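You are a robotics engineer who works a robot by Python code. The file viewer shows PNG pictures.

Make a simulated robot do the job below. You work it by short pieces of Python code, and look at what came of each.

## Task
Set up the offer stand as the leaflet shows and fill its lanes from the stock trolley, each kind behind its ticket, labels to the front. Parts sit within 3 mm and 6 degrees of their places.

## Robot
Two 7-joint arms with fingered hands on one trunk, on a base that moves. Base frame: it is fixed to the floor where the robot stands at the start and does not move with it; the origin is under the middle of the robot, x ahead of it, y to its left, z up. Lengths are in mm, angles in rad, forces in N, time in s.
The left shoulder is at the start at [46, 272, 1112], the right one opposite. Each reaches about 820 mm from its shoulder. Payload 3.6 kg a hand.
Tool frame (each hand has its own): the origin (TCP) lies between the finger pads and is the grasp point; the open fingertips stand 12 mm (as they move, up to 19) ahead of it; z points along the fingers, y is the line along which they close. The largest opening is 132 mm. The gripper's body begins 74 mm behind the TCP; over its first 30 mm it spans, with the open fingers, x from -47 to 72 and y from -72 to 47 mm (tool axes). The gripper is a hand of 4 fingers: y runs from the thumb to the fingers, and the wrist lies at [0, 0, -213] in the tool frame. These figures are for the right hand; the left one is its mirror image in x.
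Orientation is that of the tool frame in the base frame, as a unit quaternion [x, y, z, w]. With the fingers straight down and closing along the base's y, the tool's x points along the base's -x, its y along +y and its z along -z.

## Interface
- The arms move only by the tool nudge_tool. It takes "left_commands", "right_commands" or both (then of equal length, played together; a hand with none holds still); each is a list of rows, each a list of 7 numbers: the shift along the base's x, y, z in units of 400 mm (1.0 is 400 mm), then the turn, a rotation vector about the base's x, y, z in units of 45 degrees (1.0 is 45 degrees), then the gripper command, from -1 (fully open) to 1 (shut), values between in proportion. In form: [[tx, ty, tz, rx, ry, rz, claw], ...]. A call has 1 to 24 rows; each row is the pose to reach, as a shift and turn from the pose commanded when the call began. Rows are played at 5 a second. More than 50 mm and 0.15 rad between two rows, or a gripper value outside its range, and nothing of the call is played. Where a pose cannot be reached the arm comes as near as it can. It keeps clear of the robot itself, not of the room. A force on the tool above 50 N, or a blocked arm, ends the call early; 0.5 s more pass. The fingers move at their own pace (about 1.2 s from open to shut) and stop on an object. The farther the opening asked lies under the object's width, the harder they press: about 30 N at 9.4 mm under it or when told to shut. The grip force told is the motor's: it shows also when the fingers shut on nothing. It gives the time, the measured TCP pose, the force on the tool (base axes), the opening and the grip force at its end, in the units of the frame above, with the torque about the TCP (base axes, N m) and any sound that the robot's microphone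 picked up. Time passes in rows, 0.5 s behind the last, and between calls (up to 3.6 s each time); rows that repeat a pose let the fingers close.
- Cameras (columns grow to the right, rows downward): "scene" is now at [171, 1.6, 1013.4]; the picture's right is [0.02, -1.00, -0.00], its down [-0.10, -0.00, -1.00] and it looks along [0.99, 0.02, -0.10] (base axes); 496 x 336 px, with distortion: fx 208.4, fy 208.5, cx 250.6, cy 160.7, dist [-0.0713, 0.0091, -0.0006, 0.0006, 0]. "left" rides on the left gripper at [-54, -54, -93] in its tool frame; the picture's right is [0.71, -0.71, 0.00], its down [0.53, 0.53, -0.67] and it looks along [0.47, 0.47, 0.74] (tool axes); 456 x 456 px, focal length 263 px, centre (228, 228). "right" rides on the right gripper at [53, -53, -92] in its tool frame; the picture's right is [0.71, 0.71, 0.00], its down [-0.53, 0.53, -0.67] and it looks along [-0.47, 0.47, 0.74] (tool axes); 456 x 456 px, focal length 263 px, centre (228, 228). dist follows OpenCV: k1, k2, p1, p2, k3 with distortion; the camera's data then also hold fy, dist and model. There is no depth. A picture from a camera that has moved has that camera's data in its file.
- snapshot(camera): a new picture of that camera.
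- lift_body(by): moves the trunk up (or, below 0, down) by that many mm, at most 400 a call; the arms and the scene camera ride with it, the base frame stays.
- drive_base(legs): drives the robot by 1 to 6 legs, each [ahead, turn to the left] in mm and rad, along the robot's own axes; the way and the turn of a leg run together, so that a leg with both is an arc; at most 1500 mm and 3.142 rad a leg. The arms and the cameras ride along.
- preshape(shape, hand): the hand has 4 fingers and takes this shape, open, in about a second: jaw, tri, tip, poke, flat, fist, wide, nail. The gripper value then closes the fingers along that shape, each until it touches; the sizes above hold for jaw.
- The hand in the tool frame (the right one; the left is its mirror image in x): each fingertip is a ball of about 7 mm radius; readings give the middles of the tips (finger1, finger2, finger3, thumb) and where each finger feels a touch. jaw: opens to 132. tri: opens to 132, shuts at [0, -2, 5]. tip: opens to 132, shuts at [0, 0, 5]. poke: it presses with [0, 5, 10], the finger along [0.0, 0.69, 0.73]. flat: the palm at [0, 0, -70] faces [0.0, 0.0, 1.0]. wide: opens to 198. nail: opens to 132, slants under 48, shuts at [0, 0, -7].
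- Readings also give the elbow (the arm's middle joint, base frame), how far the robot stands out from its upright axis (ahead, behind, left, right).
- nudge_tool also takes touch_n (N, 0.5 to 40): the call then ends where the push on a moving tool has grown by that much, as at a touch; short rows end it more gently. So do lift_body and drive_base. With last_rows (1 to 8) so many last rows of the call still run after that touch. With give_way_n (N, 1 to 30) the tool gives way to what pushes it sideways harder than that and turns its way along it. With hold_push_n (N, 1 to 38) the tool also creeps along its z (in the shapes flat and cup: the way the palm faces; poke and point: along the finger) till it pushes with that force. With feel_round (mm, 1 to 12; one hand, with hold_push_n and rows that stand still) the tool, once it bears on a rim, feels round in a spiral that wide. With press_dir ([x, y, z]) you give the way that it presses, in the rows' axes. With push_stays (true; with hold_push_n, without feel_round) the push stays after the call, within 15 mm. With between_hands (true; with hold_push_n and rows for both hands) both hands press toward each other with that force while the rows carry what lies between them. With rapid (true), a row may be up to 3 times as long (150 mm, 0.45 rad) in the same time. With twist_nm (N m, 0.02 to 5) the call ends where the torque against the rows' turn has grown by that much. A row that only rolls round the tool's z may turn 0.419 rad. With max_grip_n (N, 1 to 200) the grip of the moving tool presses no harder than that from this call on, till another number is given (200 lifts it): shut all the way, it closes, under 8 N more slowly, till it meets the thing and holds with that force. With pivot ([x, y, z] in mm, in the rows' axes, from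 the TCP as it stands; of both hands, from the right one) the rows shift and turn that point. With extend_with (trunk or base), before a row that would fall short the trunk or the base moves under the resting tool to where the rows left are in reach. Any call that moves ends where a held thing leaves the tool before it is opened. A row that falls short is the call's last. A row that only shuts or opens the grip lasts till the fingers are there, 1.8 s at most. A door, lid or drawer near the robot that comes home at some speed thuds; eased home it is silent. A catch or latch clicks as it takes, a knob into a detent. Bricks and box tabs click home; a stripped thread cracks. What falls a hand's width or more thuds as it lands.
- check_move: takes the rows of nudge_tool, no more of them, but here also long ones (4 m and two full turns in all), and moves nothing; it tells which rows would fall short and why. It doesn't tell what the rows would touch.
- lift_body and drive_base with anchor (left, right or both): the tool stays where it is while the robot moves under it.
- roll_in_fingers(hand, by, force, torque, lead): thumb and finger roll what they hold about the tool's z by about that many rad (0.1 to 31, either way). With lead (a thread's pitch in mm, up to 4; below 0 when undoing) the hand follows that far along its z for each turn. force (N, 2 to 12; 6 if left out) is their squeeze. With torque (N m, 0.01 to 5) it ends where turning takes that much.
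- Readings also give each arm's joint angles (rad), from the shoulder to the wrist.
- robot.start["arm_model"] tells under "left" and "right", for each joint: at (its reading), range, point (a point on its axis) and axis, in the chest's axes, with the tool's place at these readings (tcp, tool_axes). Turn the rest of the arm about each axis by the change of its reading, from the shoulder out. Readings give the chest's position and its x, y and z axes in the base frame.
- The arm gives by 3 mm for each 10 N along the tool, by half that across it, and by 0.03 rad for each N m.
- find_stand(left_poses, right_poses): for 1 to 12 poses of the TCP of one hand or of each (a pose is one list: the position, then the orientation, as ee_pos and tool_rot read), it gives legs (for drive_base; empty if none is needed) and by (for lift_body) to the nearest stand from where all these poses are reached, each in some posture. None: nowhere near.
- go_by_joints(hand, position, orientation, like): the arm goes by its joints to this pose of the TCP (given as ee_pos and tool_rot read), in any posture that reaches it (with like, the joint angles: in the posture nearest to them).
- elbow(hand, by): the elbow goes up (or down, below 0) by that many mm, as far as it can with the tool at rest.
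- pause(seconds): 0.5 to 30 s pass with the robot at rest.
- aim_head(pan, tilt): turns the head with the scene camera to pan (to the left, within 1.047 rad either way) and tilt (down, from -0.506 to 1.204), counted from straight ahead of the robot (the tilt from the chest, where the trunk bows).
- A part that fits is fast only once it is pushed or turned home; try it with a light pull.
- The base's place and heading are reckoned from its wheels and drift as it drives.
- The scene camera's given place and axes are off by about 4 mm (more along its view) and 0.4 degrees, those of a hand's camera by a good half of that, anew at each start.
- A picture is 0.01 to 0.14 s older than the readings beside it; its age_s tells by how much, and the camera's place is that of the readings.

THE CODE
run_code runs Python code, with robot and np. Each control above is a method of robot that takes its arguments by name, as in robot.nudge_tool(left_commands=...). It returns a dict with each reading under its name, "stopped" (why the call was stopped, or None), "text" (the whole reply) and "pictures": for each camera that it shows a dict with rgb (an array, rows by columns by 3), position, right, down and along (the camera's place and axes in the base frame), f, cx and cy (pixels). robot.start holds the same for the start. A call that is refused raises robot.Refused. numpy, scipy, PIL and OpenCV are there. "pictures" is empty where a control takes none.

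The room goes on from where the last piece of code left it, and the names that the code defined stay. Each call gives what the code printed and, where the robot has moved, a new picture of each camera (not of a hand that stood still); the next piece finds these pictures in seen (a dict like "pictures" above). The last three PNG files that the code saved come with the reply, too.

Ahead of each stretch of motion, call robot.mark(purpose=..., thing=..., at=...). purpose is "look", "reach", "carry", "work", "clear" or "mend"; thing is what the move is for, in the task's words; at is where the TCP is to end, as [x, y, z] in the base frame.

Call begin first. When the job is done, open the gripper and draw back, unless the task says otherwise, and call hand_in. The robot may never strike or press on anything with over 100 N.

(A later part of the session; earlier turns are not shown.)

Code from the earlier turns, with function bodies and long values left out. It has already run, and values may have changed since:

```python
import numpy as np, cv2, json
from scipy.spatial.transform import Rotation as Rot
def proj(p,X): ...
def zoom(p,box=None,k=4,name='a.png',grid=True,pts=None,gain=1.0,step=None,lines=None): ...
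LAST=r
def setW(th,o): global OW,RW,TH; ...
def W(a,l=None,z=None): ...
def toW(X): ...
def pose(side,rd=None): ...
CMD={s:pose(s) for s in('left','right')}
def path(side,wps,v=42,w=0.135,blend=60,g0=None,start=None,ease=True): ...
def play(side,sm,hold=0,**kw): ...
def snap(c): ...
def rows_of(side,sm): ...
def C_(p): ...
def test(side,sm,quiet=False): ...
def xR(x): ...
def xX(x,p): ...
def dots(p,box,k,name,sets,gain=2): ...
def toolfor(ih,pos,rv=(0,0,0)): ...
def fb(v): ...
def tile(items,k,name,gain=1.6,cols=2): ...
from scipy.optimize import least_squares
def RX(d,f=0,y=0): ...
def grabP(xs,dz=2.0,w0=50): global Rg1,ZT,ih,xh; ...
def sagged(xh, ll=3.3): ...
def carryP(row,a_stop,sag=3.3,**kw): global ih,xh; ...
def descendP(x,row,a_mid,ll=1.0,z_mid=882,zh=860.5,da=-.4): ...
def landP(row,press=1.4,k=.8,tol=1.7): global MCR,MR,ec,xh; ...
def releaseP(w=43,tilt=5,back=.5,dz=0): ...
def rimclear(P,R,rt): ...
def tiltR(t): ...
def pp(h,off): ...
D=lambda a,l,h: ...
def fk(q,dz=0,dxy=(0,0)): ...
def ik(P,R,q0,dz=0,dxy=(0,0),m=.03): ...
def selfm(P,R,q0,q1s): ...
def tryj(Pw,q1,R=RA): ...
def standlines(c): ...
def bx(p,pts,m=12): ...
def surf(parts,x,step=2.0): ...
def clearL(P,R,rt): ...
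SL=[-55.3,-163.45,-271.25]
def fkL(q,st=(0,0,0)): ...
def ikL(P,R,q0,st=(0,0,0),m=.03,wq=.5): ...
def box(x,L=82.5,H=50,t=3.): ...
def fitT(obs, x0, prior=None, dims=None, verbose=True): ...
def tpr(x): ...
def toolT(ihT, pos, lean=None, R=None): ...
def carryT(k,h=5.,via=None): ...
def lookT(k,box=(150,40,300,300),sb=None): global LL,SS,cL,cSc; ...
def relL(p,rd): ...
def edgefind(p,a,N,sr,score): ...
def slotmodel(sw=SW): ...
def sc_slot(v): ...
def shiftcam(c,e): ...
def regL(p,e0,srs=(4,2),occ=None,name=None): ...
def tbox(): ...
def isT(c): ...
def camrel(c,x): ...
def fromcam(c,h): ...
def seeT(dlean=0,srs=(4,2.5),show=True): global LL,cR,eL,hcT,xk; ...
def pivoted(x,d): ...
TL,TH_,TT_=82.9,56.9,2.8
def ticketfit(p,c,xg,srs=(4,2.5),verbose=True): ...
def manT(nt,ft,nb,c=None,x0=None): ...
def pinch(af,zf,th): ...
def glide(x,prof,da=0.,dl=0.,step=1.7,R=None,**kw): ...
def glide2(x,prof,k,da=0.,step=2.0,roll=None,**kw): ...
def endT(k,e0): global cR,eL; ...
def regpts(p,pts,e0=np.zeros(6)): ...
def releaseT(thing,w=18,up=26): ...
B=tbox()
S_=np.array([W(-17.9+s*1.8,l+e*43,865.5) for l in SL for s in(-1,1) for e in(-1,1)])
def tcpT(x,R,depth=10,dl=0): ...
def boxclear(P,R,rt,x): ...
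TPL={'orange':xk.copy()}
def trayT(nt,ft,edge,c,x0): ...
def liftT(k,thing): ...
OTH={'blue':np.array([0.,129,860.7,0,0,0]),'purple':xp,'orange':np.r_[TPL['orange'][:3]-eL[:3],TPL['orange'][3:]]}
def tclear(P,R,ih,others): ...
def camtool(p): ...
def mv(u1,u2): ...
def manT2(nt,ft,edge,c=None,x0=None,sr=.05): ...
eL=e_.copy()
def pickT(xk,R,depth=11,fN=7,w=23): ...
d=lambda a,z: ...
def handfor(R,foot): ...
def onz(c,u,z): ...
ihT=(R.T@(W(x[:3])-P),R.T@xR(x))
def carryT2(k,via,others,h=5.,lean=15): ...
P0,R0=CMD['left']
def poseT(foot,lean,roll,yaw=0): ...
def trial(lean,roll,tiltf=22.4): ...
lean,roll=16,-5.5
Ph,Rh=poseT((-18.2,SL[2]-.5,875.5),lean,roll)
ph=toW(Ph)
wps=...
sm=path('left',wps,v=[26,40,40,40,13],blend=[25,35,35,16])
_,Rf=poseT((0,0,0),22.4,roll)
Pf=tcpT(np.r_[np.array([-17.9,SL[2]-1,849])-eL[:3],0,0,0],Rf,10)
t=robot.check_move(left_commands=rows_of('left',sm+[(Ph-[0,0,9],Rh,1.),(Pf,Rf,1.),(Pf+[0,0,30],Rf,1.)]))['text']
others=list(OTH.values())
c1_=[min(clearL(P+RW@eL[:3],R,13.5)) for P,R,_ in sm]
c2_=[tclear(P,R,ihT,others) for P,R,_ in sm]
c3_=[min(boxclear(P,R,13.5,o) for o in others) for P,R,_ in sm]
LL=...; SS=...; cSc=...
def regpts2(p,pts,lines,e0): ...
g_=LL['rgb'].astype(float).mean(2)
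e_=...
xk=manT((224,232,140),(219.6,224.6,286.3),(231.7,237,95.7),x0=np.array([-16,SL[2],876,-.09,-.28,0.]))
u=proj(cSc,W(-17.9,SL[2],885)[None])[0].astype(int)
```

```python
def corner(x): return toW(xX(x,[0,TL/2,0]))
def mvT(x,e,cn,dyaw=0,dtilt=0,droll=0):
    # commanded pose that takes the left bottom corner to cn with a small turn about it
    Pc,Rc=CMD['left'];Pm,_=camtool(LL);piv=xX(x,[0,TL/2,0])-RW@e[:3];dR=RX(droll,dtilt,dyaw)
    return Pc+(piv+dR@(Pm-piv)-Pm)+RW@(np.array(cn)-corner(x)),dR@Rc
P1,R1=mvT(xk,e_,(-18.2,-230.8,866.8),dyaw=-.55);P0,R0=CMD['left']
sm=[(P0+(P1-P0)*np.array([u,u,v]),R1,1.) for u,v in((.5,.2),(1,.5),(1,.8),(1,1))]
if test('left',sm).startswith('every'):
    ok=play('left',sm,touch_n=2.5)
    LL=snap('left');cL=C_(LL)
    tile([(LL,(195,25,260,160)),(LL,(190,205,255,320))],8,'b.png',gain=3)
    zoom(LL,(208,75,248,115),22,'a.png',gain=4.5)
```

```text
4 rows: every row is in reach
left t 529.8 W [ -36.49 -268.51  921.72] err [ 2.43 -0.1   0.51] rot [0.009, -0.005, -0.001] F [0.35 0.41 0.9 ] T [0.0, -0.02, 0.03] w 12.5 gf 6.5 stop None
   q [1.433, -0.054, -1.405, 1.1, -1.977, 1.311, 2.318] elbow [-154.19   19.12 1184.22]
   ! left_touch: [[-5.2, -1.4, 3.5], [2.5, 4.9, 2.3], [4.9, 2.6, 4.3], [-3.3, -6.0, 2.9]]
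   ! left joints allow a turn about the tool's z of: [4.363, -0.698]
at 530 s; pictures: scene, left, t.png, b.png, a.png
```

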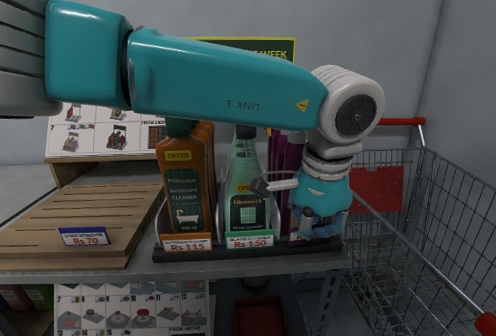

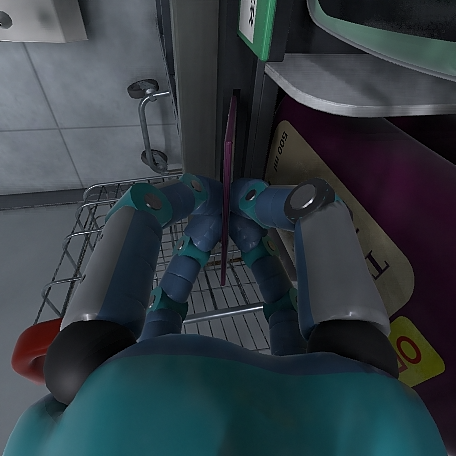

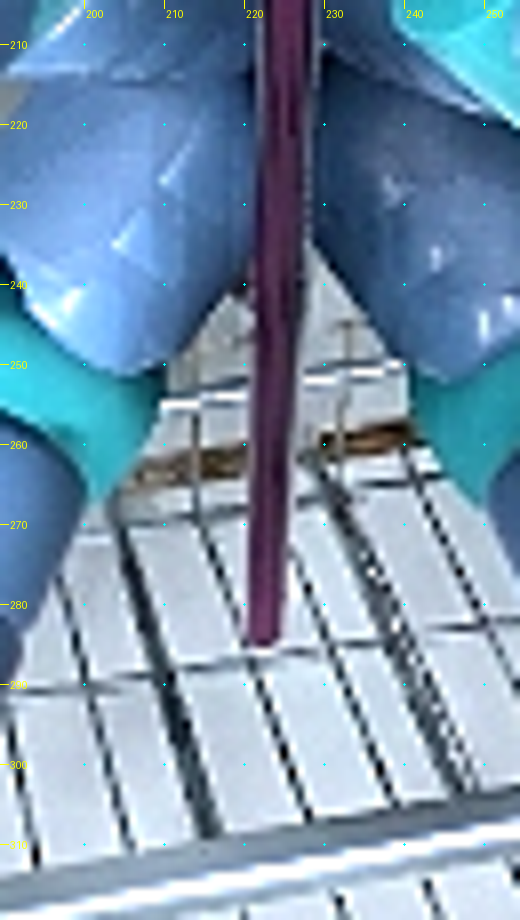

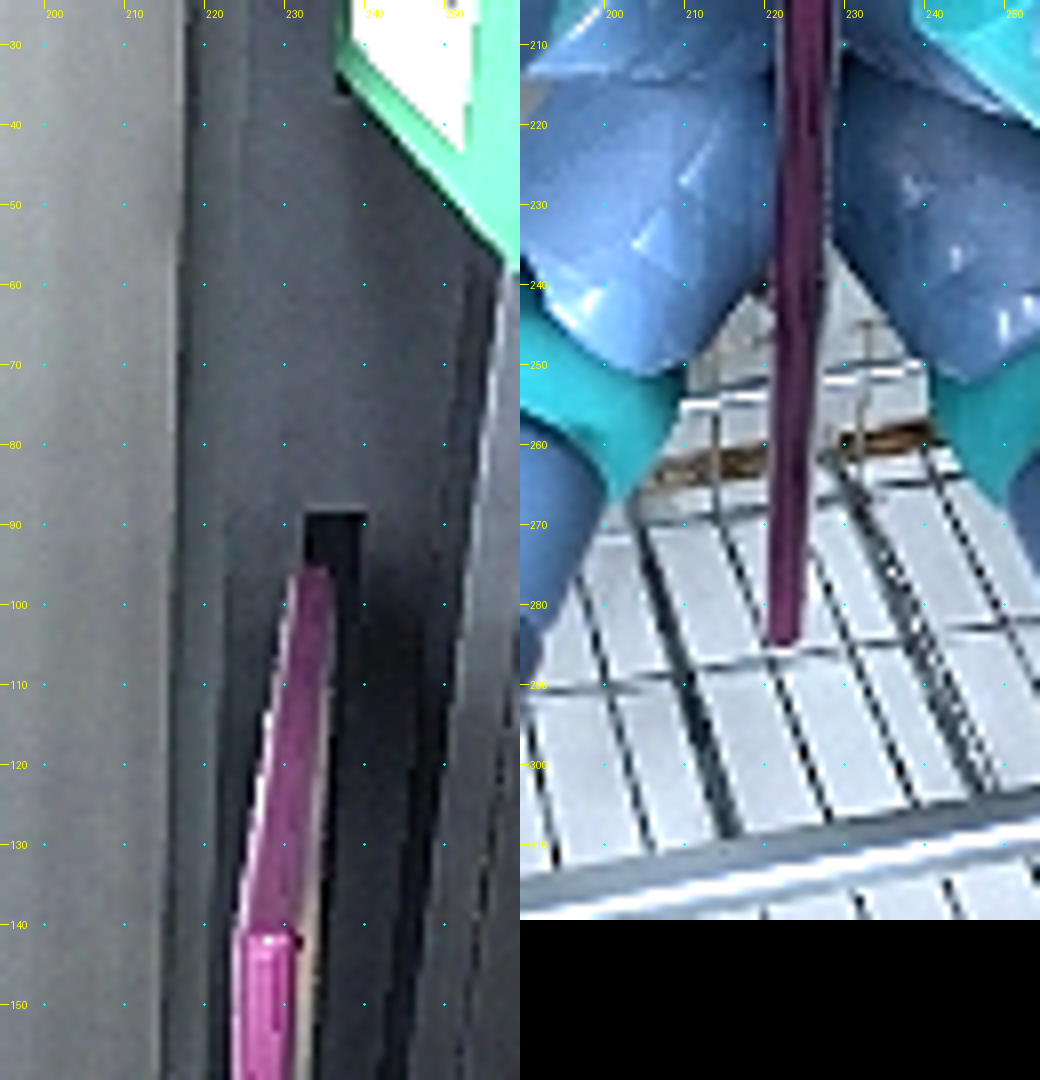

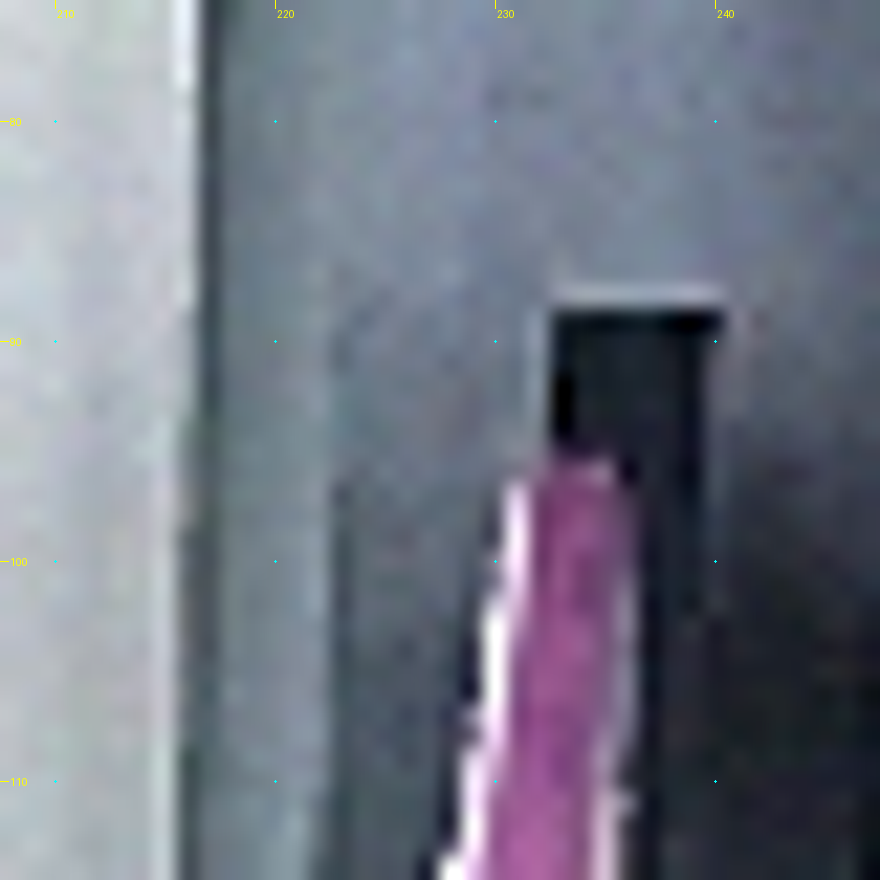

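```python
cR,e_=regpts2(LL,[((-19.7,-206.45),(236.6,36.3)),((-19.7,-228.25),(232.5,88.4)),((-16.1,-228.25),(239.9,88.4))],[(-16.1,[(238.6,105)])],e_)
xk=manT((223.7,231.7,140.4),(219.9,224.9,285.5),(230.7,236.4,95.3),x0=xk)
print(np.array([toW(p) for p in xX(xk,B)]).round(1),corner(xk))
```

```text
reg [ 3.52  1.64 -3.69  1.29 -0.02  1.85] [-0.3 -0.7  0.9  0.6 -0.2  0.4 -0.4]
ticket [ -19.12 -272.47  869.44] rot(deg) [ -4.31 -16.11   0.94] [] sd [0.27 0.31 0.38] [0.21 0.26 0.2 ] res [-0.  -0.4  0.   0.4 -0.  -0.3  0.   0.3  0.2 -0.3 -0.2  0.2]
[[ -20.2 -313.8  872.2]
 [ -36.  -309.7  926.7]
 [ -20.7 -231.2  865.9]
 [ -36.5 -227.1  920.4]
 [ -17.5 -313.8  873. ]
 [ -33.3 -309.7  927.5]
 [ -18.  -231.1  866.7]
 [ -33.8 -227.   921.2]] [ -19.35 -231.14  866.27]
at 530 s; pictures: none, as the robot has not moved
```

```python
def glide3(x,prof,step=1.8,**kw):
    # prof: (corner a, corner l, corner z, lean, roll, extra hand tilt)
    P0,R0=CMD['left'];pin=np.array([0,-TL/2,TH_-9.5])
    def pp(a,l,z,ln,ro): return np.array([a,l,z])+(Rot.from_rotvec([np.radians(ro),0,0])*Rot.from_rotvec([0,-np.radians(ln),0])).apply(pin)
    n_=RW.T@xR(x);ln0=np.degrees(np.arcsin(-n_[0,2]));ro0=np.degrees(np.arcsin(n_[2,1]))
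    p0=pp(*corner(x),ln0,ro0);pts=np.array([np.r_[p0,0]]+[np.r_[pp(*p[:5]),p[5]] for p in prof])
    s=np.r_[0,np.cumsum(np.linalg.norm(np.diff(pts[:,:3],axis=0),axis=1))];n=int(np.ceil(s[-1]/step));sm=[]
    for t in np.linspace(0,s[-1],n+1)[1:]:
        q=np.array([np.interp(t,s,pts[:,j]) for j in range(4)]);R=RX(0,q[3],0)@R0
        sm.append((P0+RW@(q[:3]-p0)+3.5*(R0[:,2]-R[:,2]),R,1.))
    print('lean0',round(ln0,1),'roll0',round(ro0,1),[toW(p).round(1).tolist() for p,_,_ in sm],(RW.T@sm[-1][1])[:,2].round(2))
    return sm
sm=glide3(xk,[(-17.8,-230.6,866.2,16.1,-4.4,0),(-17.5,-230.3,863.4,14.5,-4.4,0),(-17.4,-230.,861.3,10.5,-4.4,1.5)])
if test('left',sm).startswith('every'):
    ok=play('left',sm,touch_n=3,max_grip_n=7)
    LL=snap('left');cL=C_(LL)
    tile([(LL,(195,25,260,160)),(LL,(190,205,255,320))],8,'b.png',gain=3)
    zoom(LL,(208,75,248,115),22,'a.png',gain=4.5)
```

```text
lean0 16.1 roll0 -4.4 [[-37.4, -267.9, 921.2], [-36.5, -267.7, 919.8], [-35.5, -267.5, 918.6], [-34.0, -267.3, 917.9], [-32.5, -267.2, 917.3]] [ 0.25 -0.07 -0.96]
5 rows: every row is in reach
left t 531.3 W [ -30.04 -268.12  918.92] err [ 2.49 -0.95  1.63] rot [0.005, -0.002, -0.001] F [-0.85 -0.67  0.6 ] T [0.03, 0.0, 0.0] w 12.9 gf 4.8 stop None
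   q [1.431, -0.056, -1.419, 1.087, -2.0, 1.292, 2.32] elbow [-152.67   19.56 1182.52]
   ! left_touch: [[-4.9, -2.3, 3.9], [2.8, 4.4, 2.9], [6.2, 3.5, 3.0], [-3.4, -6.5, 2.8]]
   ! left joints allow a turn about the tool's z of: [3.665, -0.698]
at 531 s; pictures: scene, left, t.png, b.png, a.png
```

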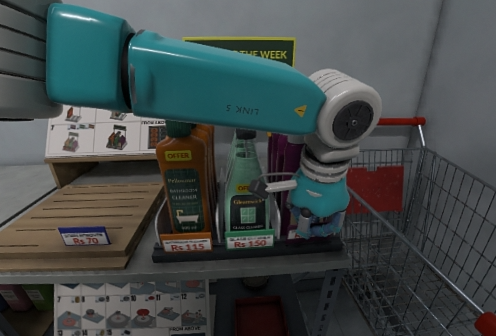

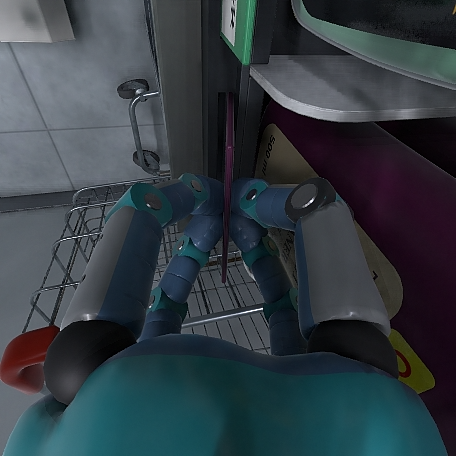

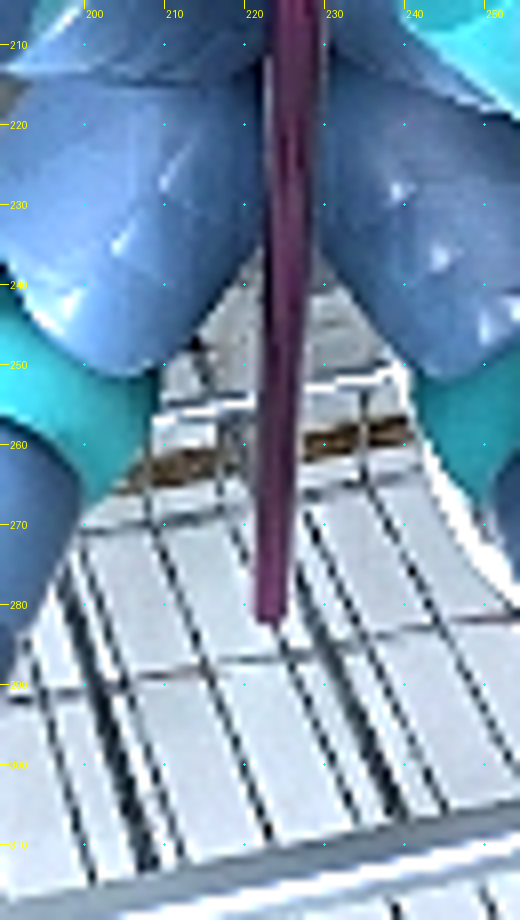

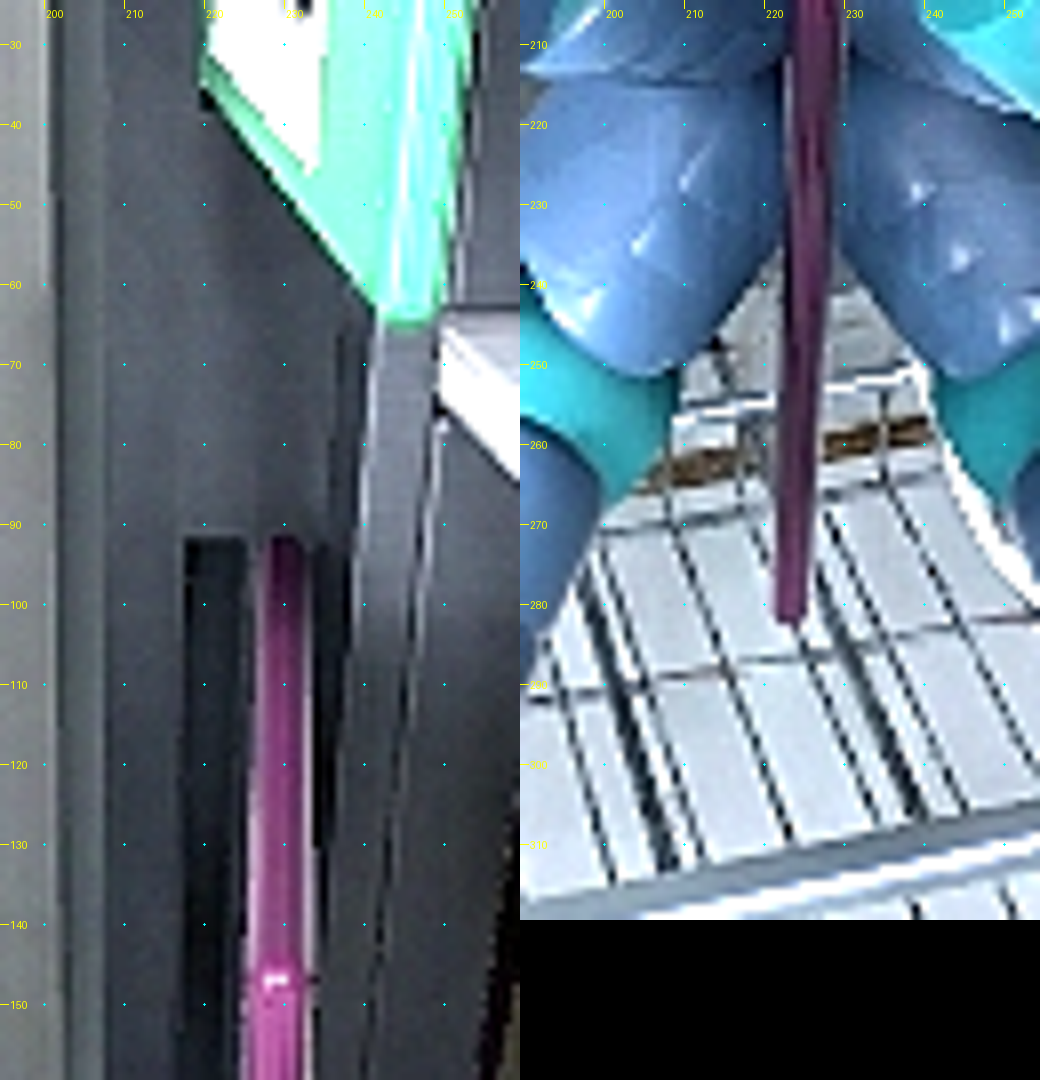

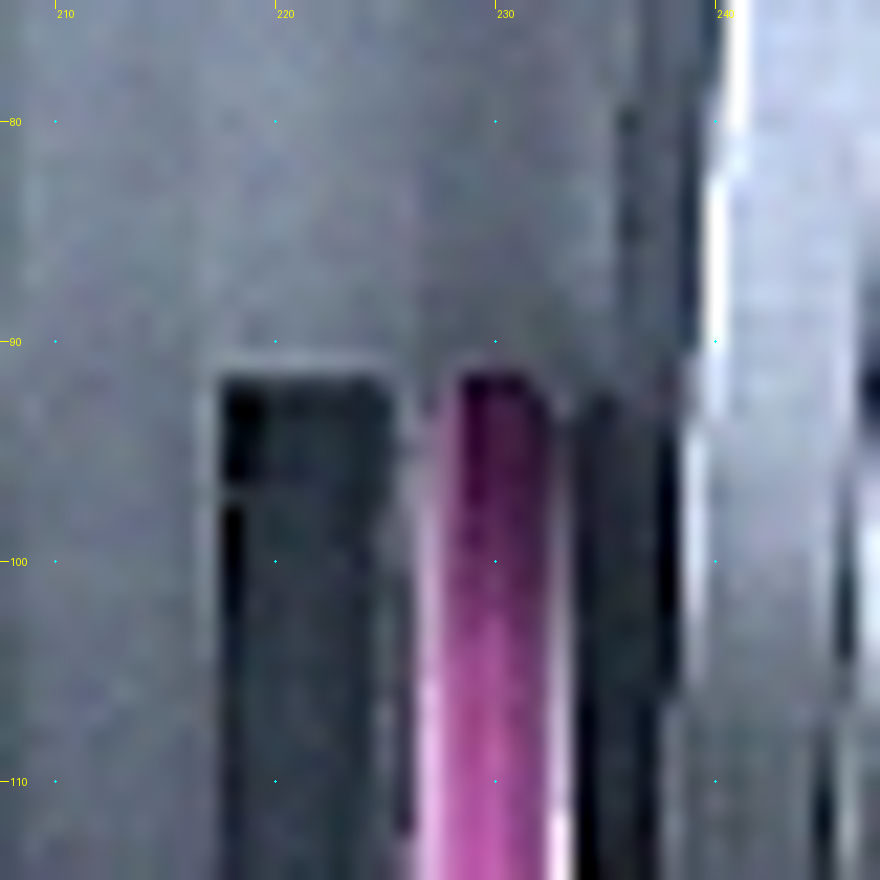

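```python
cR,e_=regpts2(LL,[((-19.7,-206.45),(219.5,38.3)),((-19.7,-228.25),(217.6,91.5)),((-16.1,-228.25),(225.2,91.5))],[(-19.7,[(217.2,120),(216.6,150)])],e_)
xk=manT((224.8,233,145.7),(221.1,226,283),(227,232.8,91.3),x0=xk)
print(np.array([toW(p) for p in xX(xk,B)]).round(1),corner(xk))
P,R=camtool(LL);print('top in tool',(R.T@(xX(xk,[0,0,TH_])-RW@e_[:3]-P)).round(1))
```

```text
reg [ 3.63  1.6  -3.    1.24 -0.16  0.29] [ 0.1 -0.4  0.8  0.5 -0.2  0.1  0.  -0.7]
ticket [ -12.92 -269.6   866.7 ] rot(deg) [ -1.41 -15.28   1.21] [] sd [0.27 0.31 0.38] [0.2  0.26 0.2 ] res [ 0.  -0.3 -0.   0.3 -0.1 -0.1  0.1  0.1  0.1 -0.2 -0.2  0.2]
[[ -13.5 -311.1  867.5]
 [ -28.5 -309.8  922.3]
 [ -15.  -228.2  865.2]
 [ -30.  -227.   920.1]
 [ -10.8 -311.   868.2]
 [ -25.8 -309.8  923.1]
 [ -12.3 -228.1  865.9]
 [ -27.3 -226.9  920.8]] [ -13.66 -228.18  865.58]
top in tool [ 0.8  2.4 -5.7]
at 531 s; pictures: none, as the robot has not moved
```

```python
P0,R0=CMD['left'];cn=corner(xk)
P1,R1=mvT(xk,e_,cn+[-3.8,-1.7,0],dyaw=-1.0)
up=lambda z:np.array([0,0,z])
sm=[(P0+(P1-P0)*.3+up(1.5),R1,1.),(P1+up(1.8),R1,1.),(P1+up(1.5),R1,1.),(P1+up(0),R1,1.),(P1+up(-1.5),R1,1.),(P1+up(-3),R1,1.)]
if test('left',sm).startswith('every'):
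    robot.mark(purpose="mend",thing="purple ticket",at=sm[-1][0].tolist())
    ok=play('left',sm,touch_n=3)
    LL=snap('left');cL=C_(LL)
    tile([(LL,(195,25,260,160)),(LL,(190,205,255,320))],8,'b.png',gain=3)
    zoom(LL,(208,75,248,115),22,'a.png',gain=4.5)
```

```text
6 rows: every row is in reach
left t 533.5 W [ -34.06 -268.47  915.22] err [0. 0. 0.] rot [0.0, 0.0, 0.0] F [ 0.13 -0.25  1.3 ] T [0.0, -0.03, -0.01] w 13.5 gf 6.9 stop stopped in row 6 (left hand): the force on the tool changed by as much as was asked; the commanded pose now lies on the row's line, as far along as the tool got
   q [1.428, -0.058, -1.424, 1.101, -2.005, 1.29, 2.323] elbow [-153.47   20.67 1178.62]
   ! left_touch: [[-4.8, -2.5, 2.5], [2.0, 5.8, 2.7], [6.3, 3.4, 7.9], [-2.5, -6.6, 3.3]]
   ! left joints allow a turn about the tool's z of: [3.491, -0.698]
   ! stopped in row 6 (left hand): the force on the tool changed by as much as was asked; the commanded pose now lies on the row's line, as far along as the tool got
at 533 s; pictures: scene, left, t.png, b.png, a.png
```

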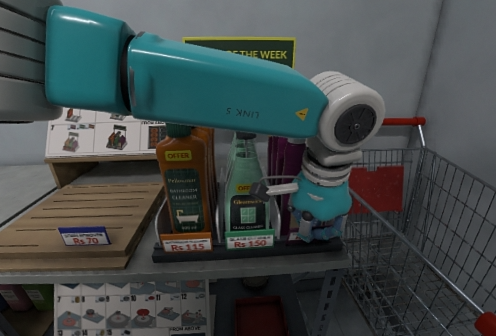

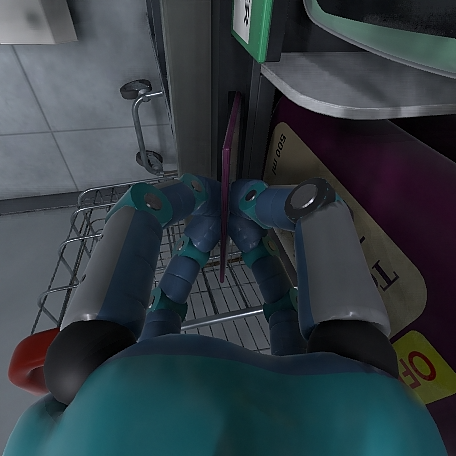

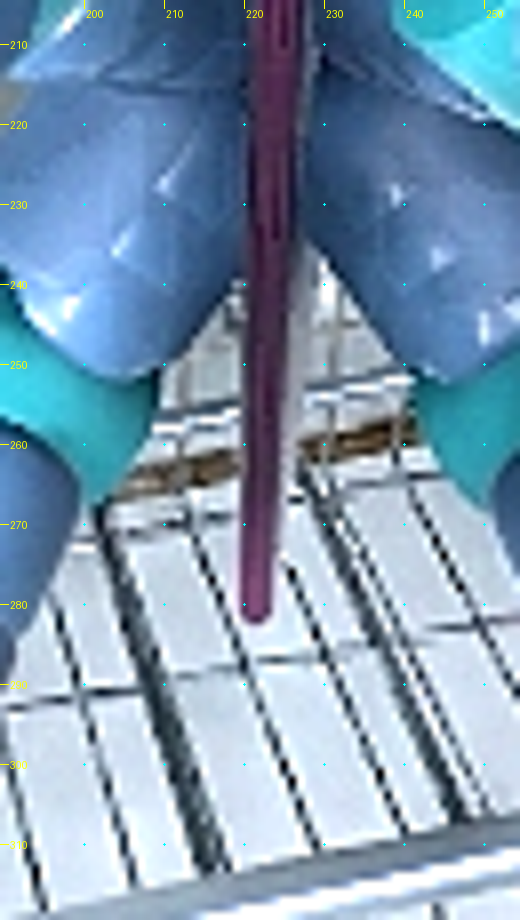

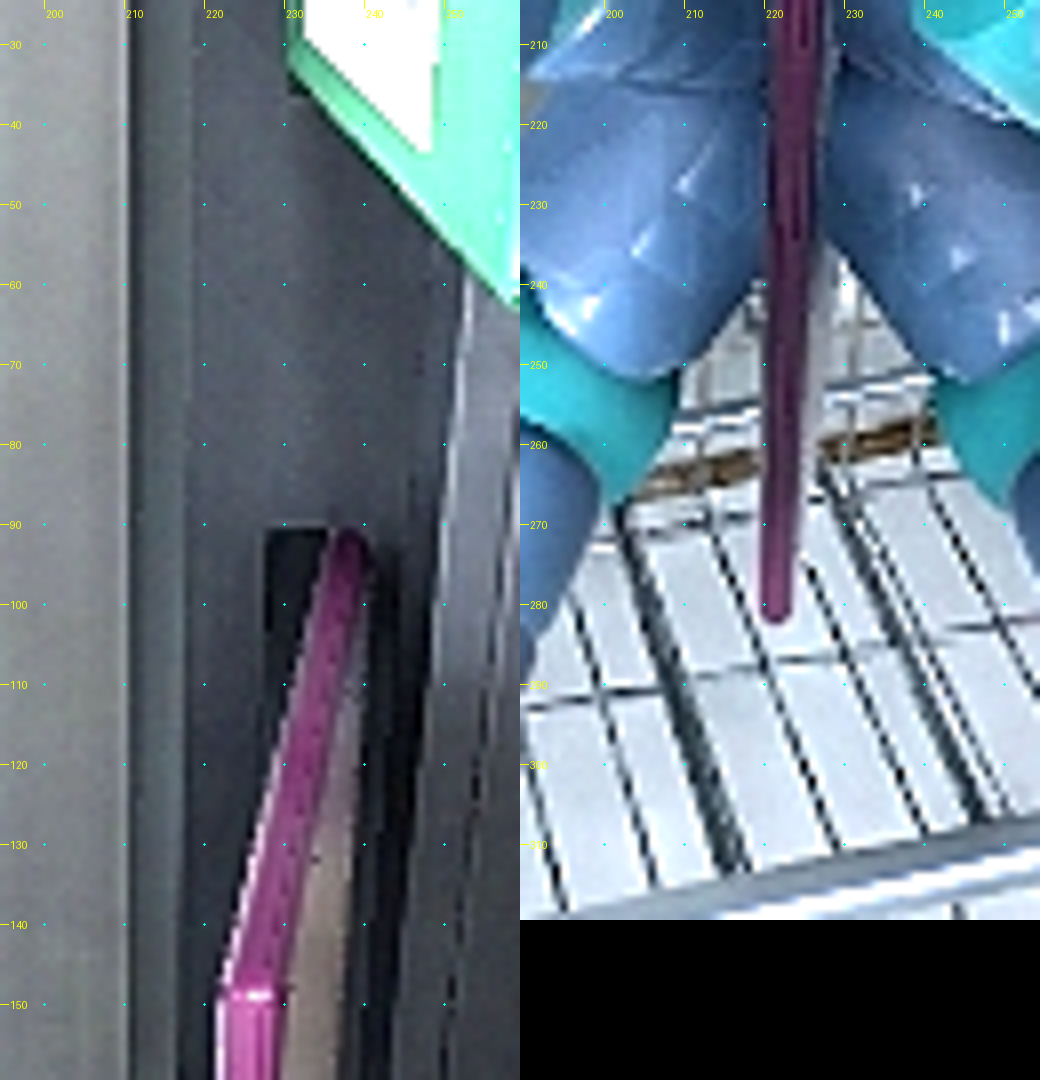

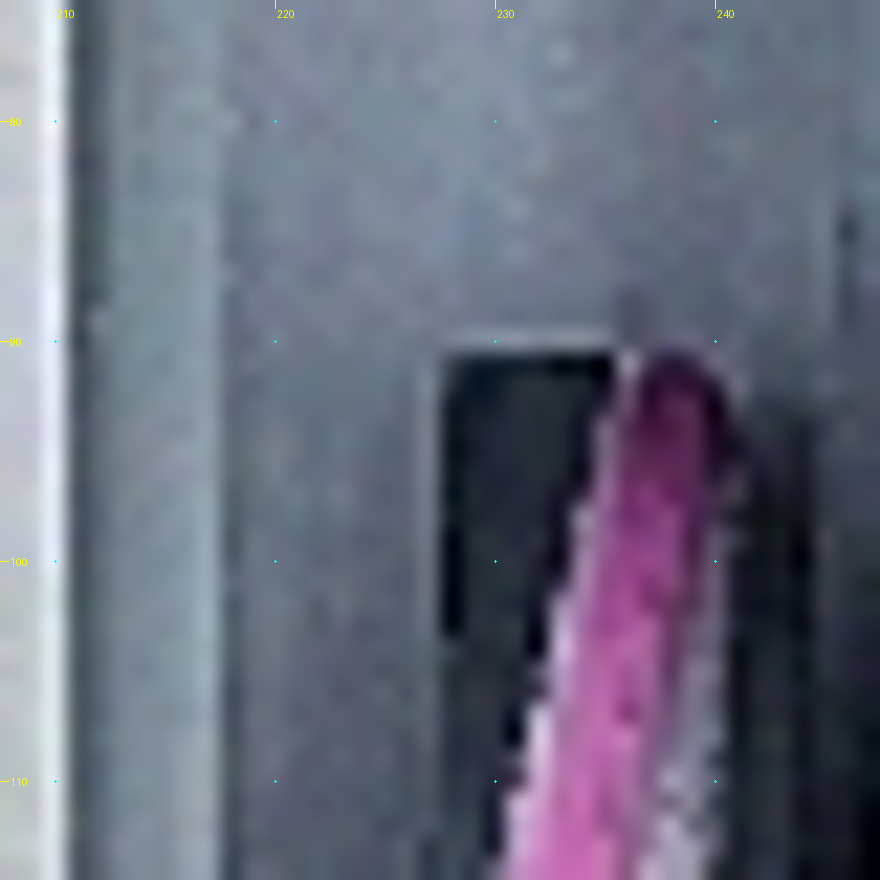

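```python
cR,e_=regpts2(LL,[((-19.7,-206.45),(230.5,36)),((-19.7,-228.25),(227.7,90.5)),((-16.1,-228.25),(235.3,90.5))],[(-19.7,[(227.4,102)])],e_)
xk=manT((221.6,229.8,147.3),(219,224,282.5),(235.3,241,90.5),x0=xk)
print(np.array([toW(p) for p in xX(xk,B)]).round(1),corner(xk))
P,R=camtool(LL);print('top in tool',(R.T@(xX(xk,[0,0,TH_])-RW@e_[:3]-P)).round(1),'tool z',(RW.T@R)[:,2].round(3),toW(P),toW(CMD['left'][0]))
```

```text
reg [ 3.75  2.14 -3.34  1.49 -0.15  1.3 ] [-0.4  0.1  0.6  0.2 -0.4 -0.4  0.2]
ticket [ -14.15 -269.84  865.86] rot(deg) [ -0.39 -20.41   0.61] [] sd [0.27 0.3  0.38] [0.2  0.26 0.19] res [ 0.  -0.6 -0.   0.6  0.1 -0.4 -0.   0.4 -0.  -0.3 -0.   0.3]
[[ -15.1 -311.3  865.7]
 [ -34.9 -311.   919.1]
 [ -15.8 -228.4  865. ]
 [ -35.7 -228.1  918.4]
 [ -12.5 -311.3  866.7]
 [ -32.3 -311.   920. ]
 [ -13.2 -228.4  866. ]
 [ -33.1 -228.1  919.3]] [ -14.54 -228.39  865.51]
top in tool [ 0.1  3.1 -6. ] tool z [ 0.25 -0.07 -0.96] [ -34.22 -269.8   917.07] [ -34.06 -268.47  915.22]
at 533 s; pictures: none, as the robot has not moved
```

```python
P0,R0=CMD['left'];R1=RX(0,-4.5,-.4)@R0
def at_(sh,R): return P0+RW@np.array(sh,float)+3.5*(R0[:,2]-R[:,2])
Rm_=RX(0,-2,-.2)@R0
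sm=[(at_((0,-.4,2.5),R0),R0,1.),(at_((1,-1.2,5),Rm_),Rm_,1.),(at_((2.2,-1.7,5.5),R1),R1,1.)]
print((RW.T@R1)[:,2].round(2),clearL(sm[-1][0]+RW@e_[:3],R1,13.5))
if test('left',sm+[(sm[-1][0]+RW@np.array([2,0,-11]),R1,1.)]).startswith('every'):
    ok=play('left',sm)
    LL=snap('left');cL=C_(LL)
    tile([(LL,(195,25,260,160)),(LL,(190,205,255,320))],8,'b.png',gain=3)
    zoom(LL,(208,75,248,115),22,'a.png',gain=4.5)
```

```text
[ 0.18 -0.07 -0.98] (3.5, 5.9)
4 rows: every row is in reach
left t 535.3 W [ -30.99 -270.96  921.52] err [ 0.6  -0.8   0.74] rot [-0.007, -0.001, 0.001] F [-0.57 -0.13  0.7 ] T [0.0, 0.01, -0.01] w 12.3 gf 4.8 stop None
   q [1.429, -0.07, -1.379, 1.021, -1.925, 1.304, 2.222] elbow [-156.75   19.02 1182.92]
   ! left_touch: [[-5.0, -2.1, 4.1], [2.5, 5.5, 3.5], [5.5, 3.2, 2.8], [-3.7, -7.2, 4.2]]
   ! left joints allow a turn about the tool's z of: [5.061, -0.873]
at 535 s; pictures: scene, left, t.png, b.png, a.png
```

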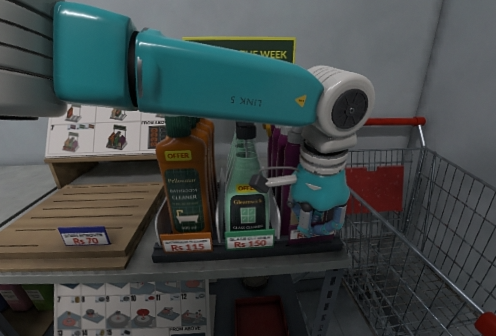

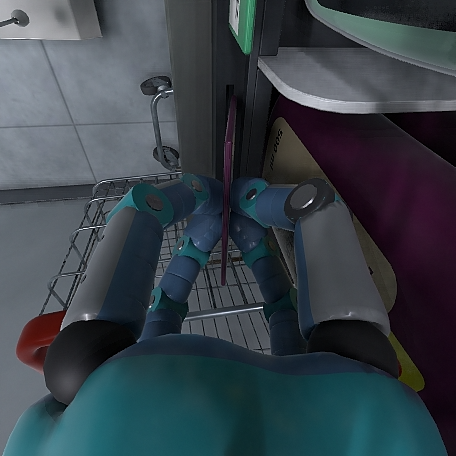

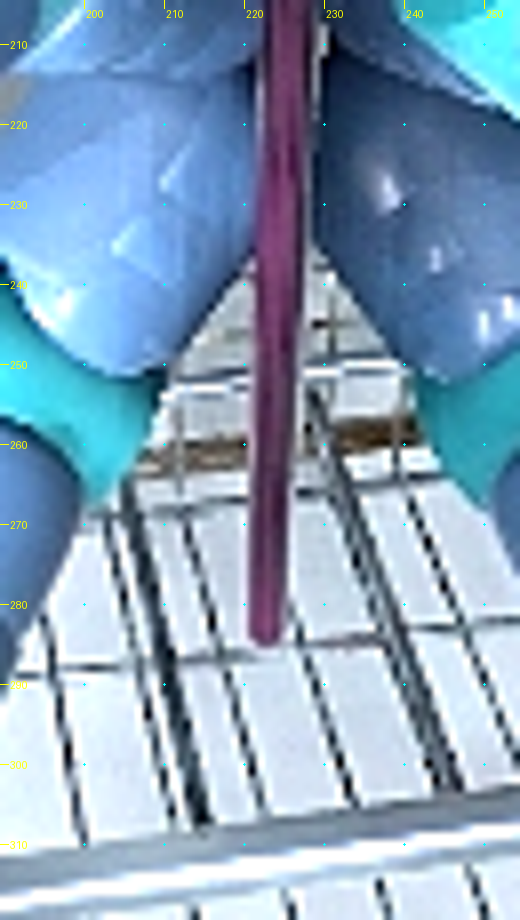

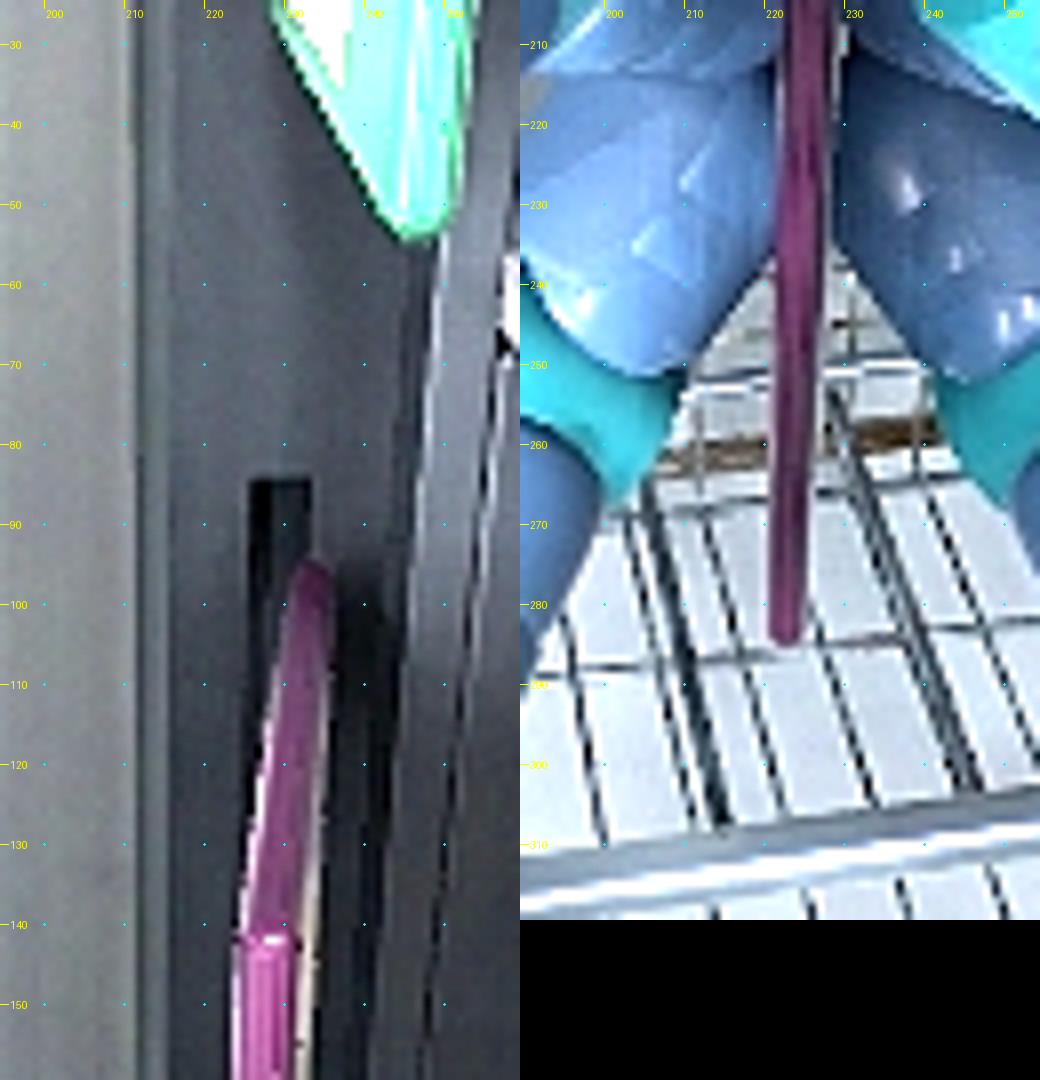

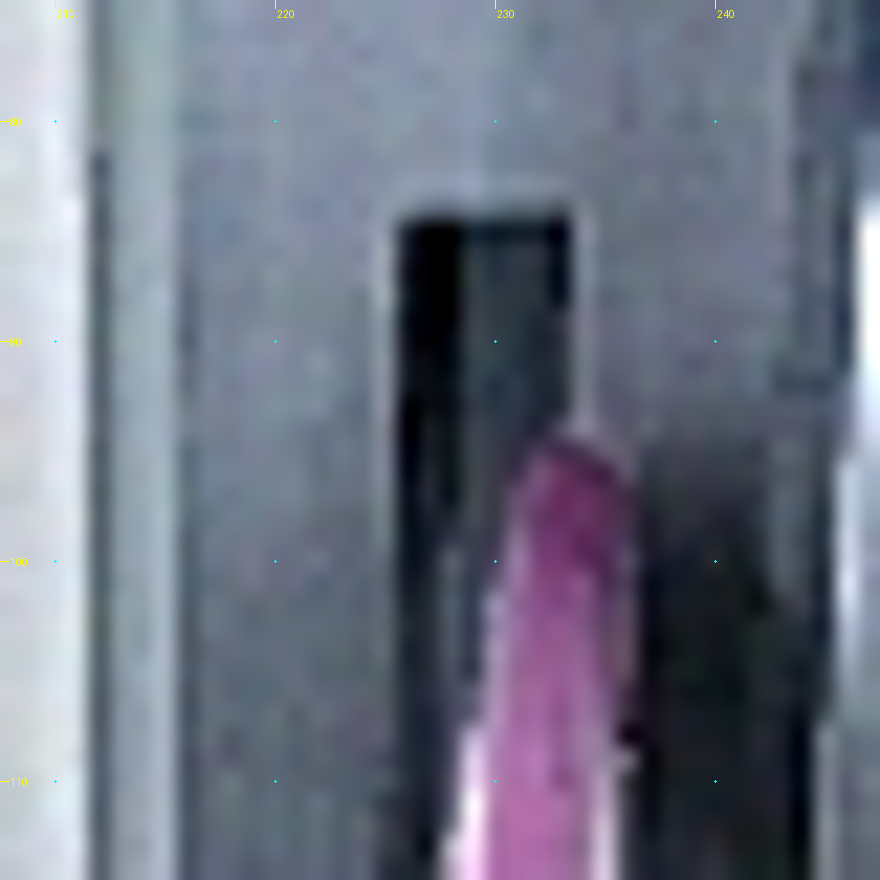

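```python
cR,e_=regpts2(LL,[((-19.7,-228.25),(225.6,84.4)),((-16.1,-228.25),(233.4,84.3))],[(-19.7,[(225.4,100)])],e_)
xk=manT((223.6,231.7,140.6),(220.3,225.2,285.3),(230.7,236.4,94.3),x0=xk)
print(np.array([toW(p) for p in xX(xk,B)]).round(1),corner(xk))
print(proj(cR,xX(TPL['green'],B)).round(1).tolist())
```

```text
reg [ 4.08  1.33 -3.11  1.05 -0.33  1.22] [ 0.6  0.1 -0.5  0.  -0. ]
ticket [ -15.66 -274.55  867.81] rot(deg) [ -4.56 -13.3    0.18] [] sd [0.26 0.31 0.38] [0.21 0.26 0.19] res [-0.  -0.4 -0.   0.4 -0.1 -0.3  0.1  0.3  0.2 -0.2 -0.2  0.2]
[[ -17.3 -315.9  870.8]
 [ -30.4 -311.4  926. ]
 [ -16.8 -233.2  864.2]
 [ -29.9 -228.8  919.4]
 [ -14.5 -315.8  871.4]
 [ -27.6 -311.4  926.6]
 [ -14.  -233.2  864.9]
 [ -27.1 -228.8  920. ]] [ -15.41 -233.23  864.53]
[[223.5, 17.4], [242.5, 47.5], [233.9, -442.5], [326.3, -1189.1], [229.6, 17.6], [251.5, 47.7], [245.9, -439.7], [359.3, -1170.6]]
at 535 s; pictures: none, as the robot has not moved
```

```python
P0,R0=CMD['left'];d=lambda a,l,z:(P0+RW@np.array([a,l,z]),R0,1.)
sm=[d(-.8,1,2),d(-2.8,3,2.5),d(-2.8,3,1.5),d(-2.8,3,0),d(-2.8,3,-1.5),d(-2.6,3,-3),d(-2.2,3,-4.3)]
if test('left',sm).startswith('every'):
    ok=play('left',sm,touch_n=3)
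    LL=snap('left');cL=C_(LL)
    tile([(LL,(195,25,260,160)),(LL,(190,205,255,320))],8,'b.png',gain=3)
    zoom(LL,(208,75,248,115),22,'a.png',gain=4.5)
```

```text
7 rows: every row is in reach
left t 537.2 W [ -32.96 -266.1   916.02] err [ 0.83  1.07 -0.46] rot [-0.004, -0.003, -0.0] F [-0.63  0.32  0.2 ] T [0.01, -0.01, -0.01] w 12.4 gf 4.7 stop None
   q [1.417, -0.061, -1.388, 1.042, -1.936, 1.299, 2.234] elbow [-155.49   23.13 1179.62]
   ! left_touch: [[-4.7, -2.2, 3.4], [2.4, 4.8, 3.6], [5.6, 3.6, 3.1], [-3.4, -6.1, 3.5]]
   ! left joints allow a turn about the tool's z of: [5.236, -0.873]
at 537 s; pictures: scene, left, t.png, b.png, a.png
```

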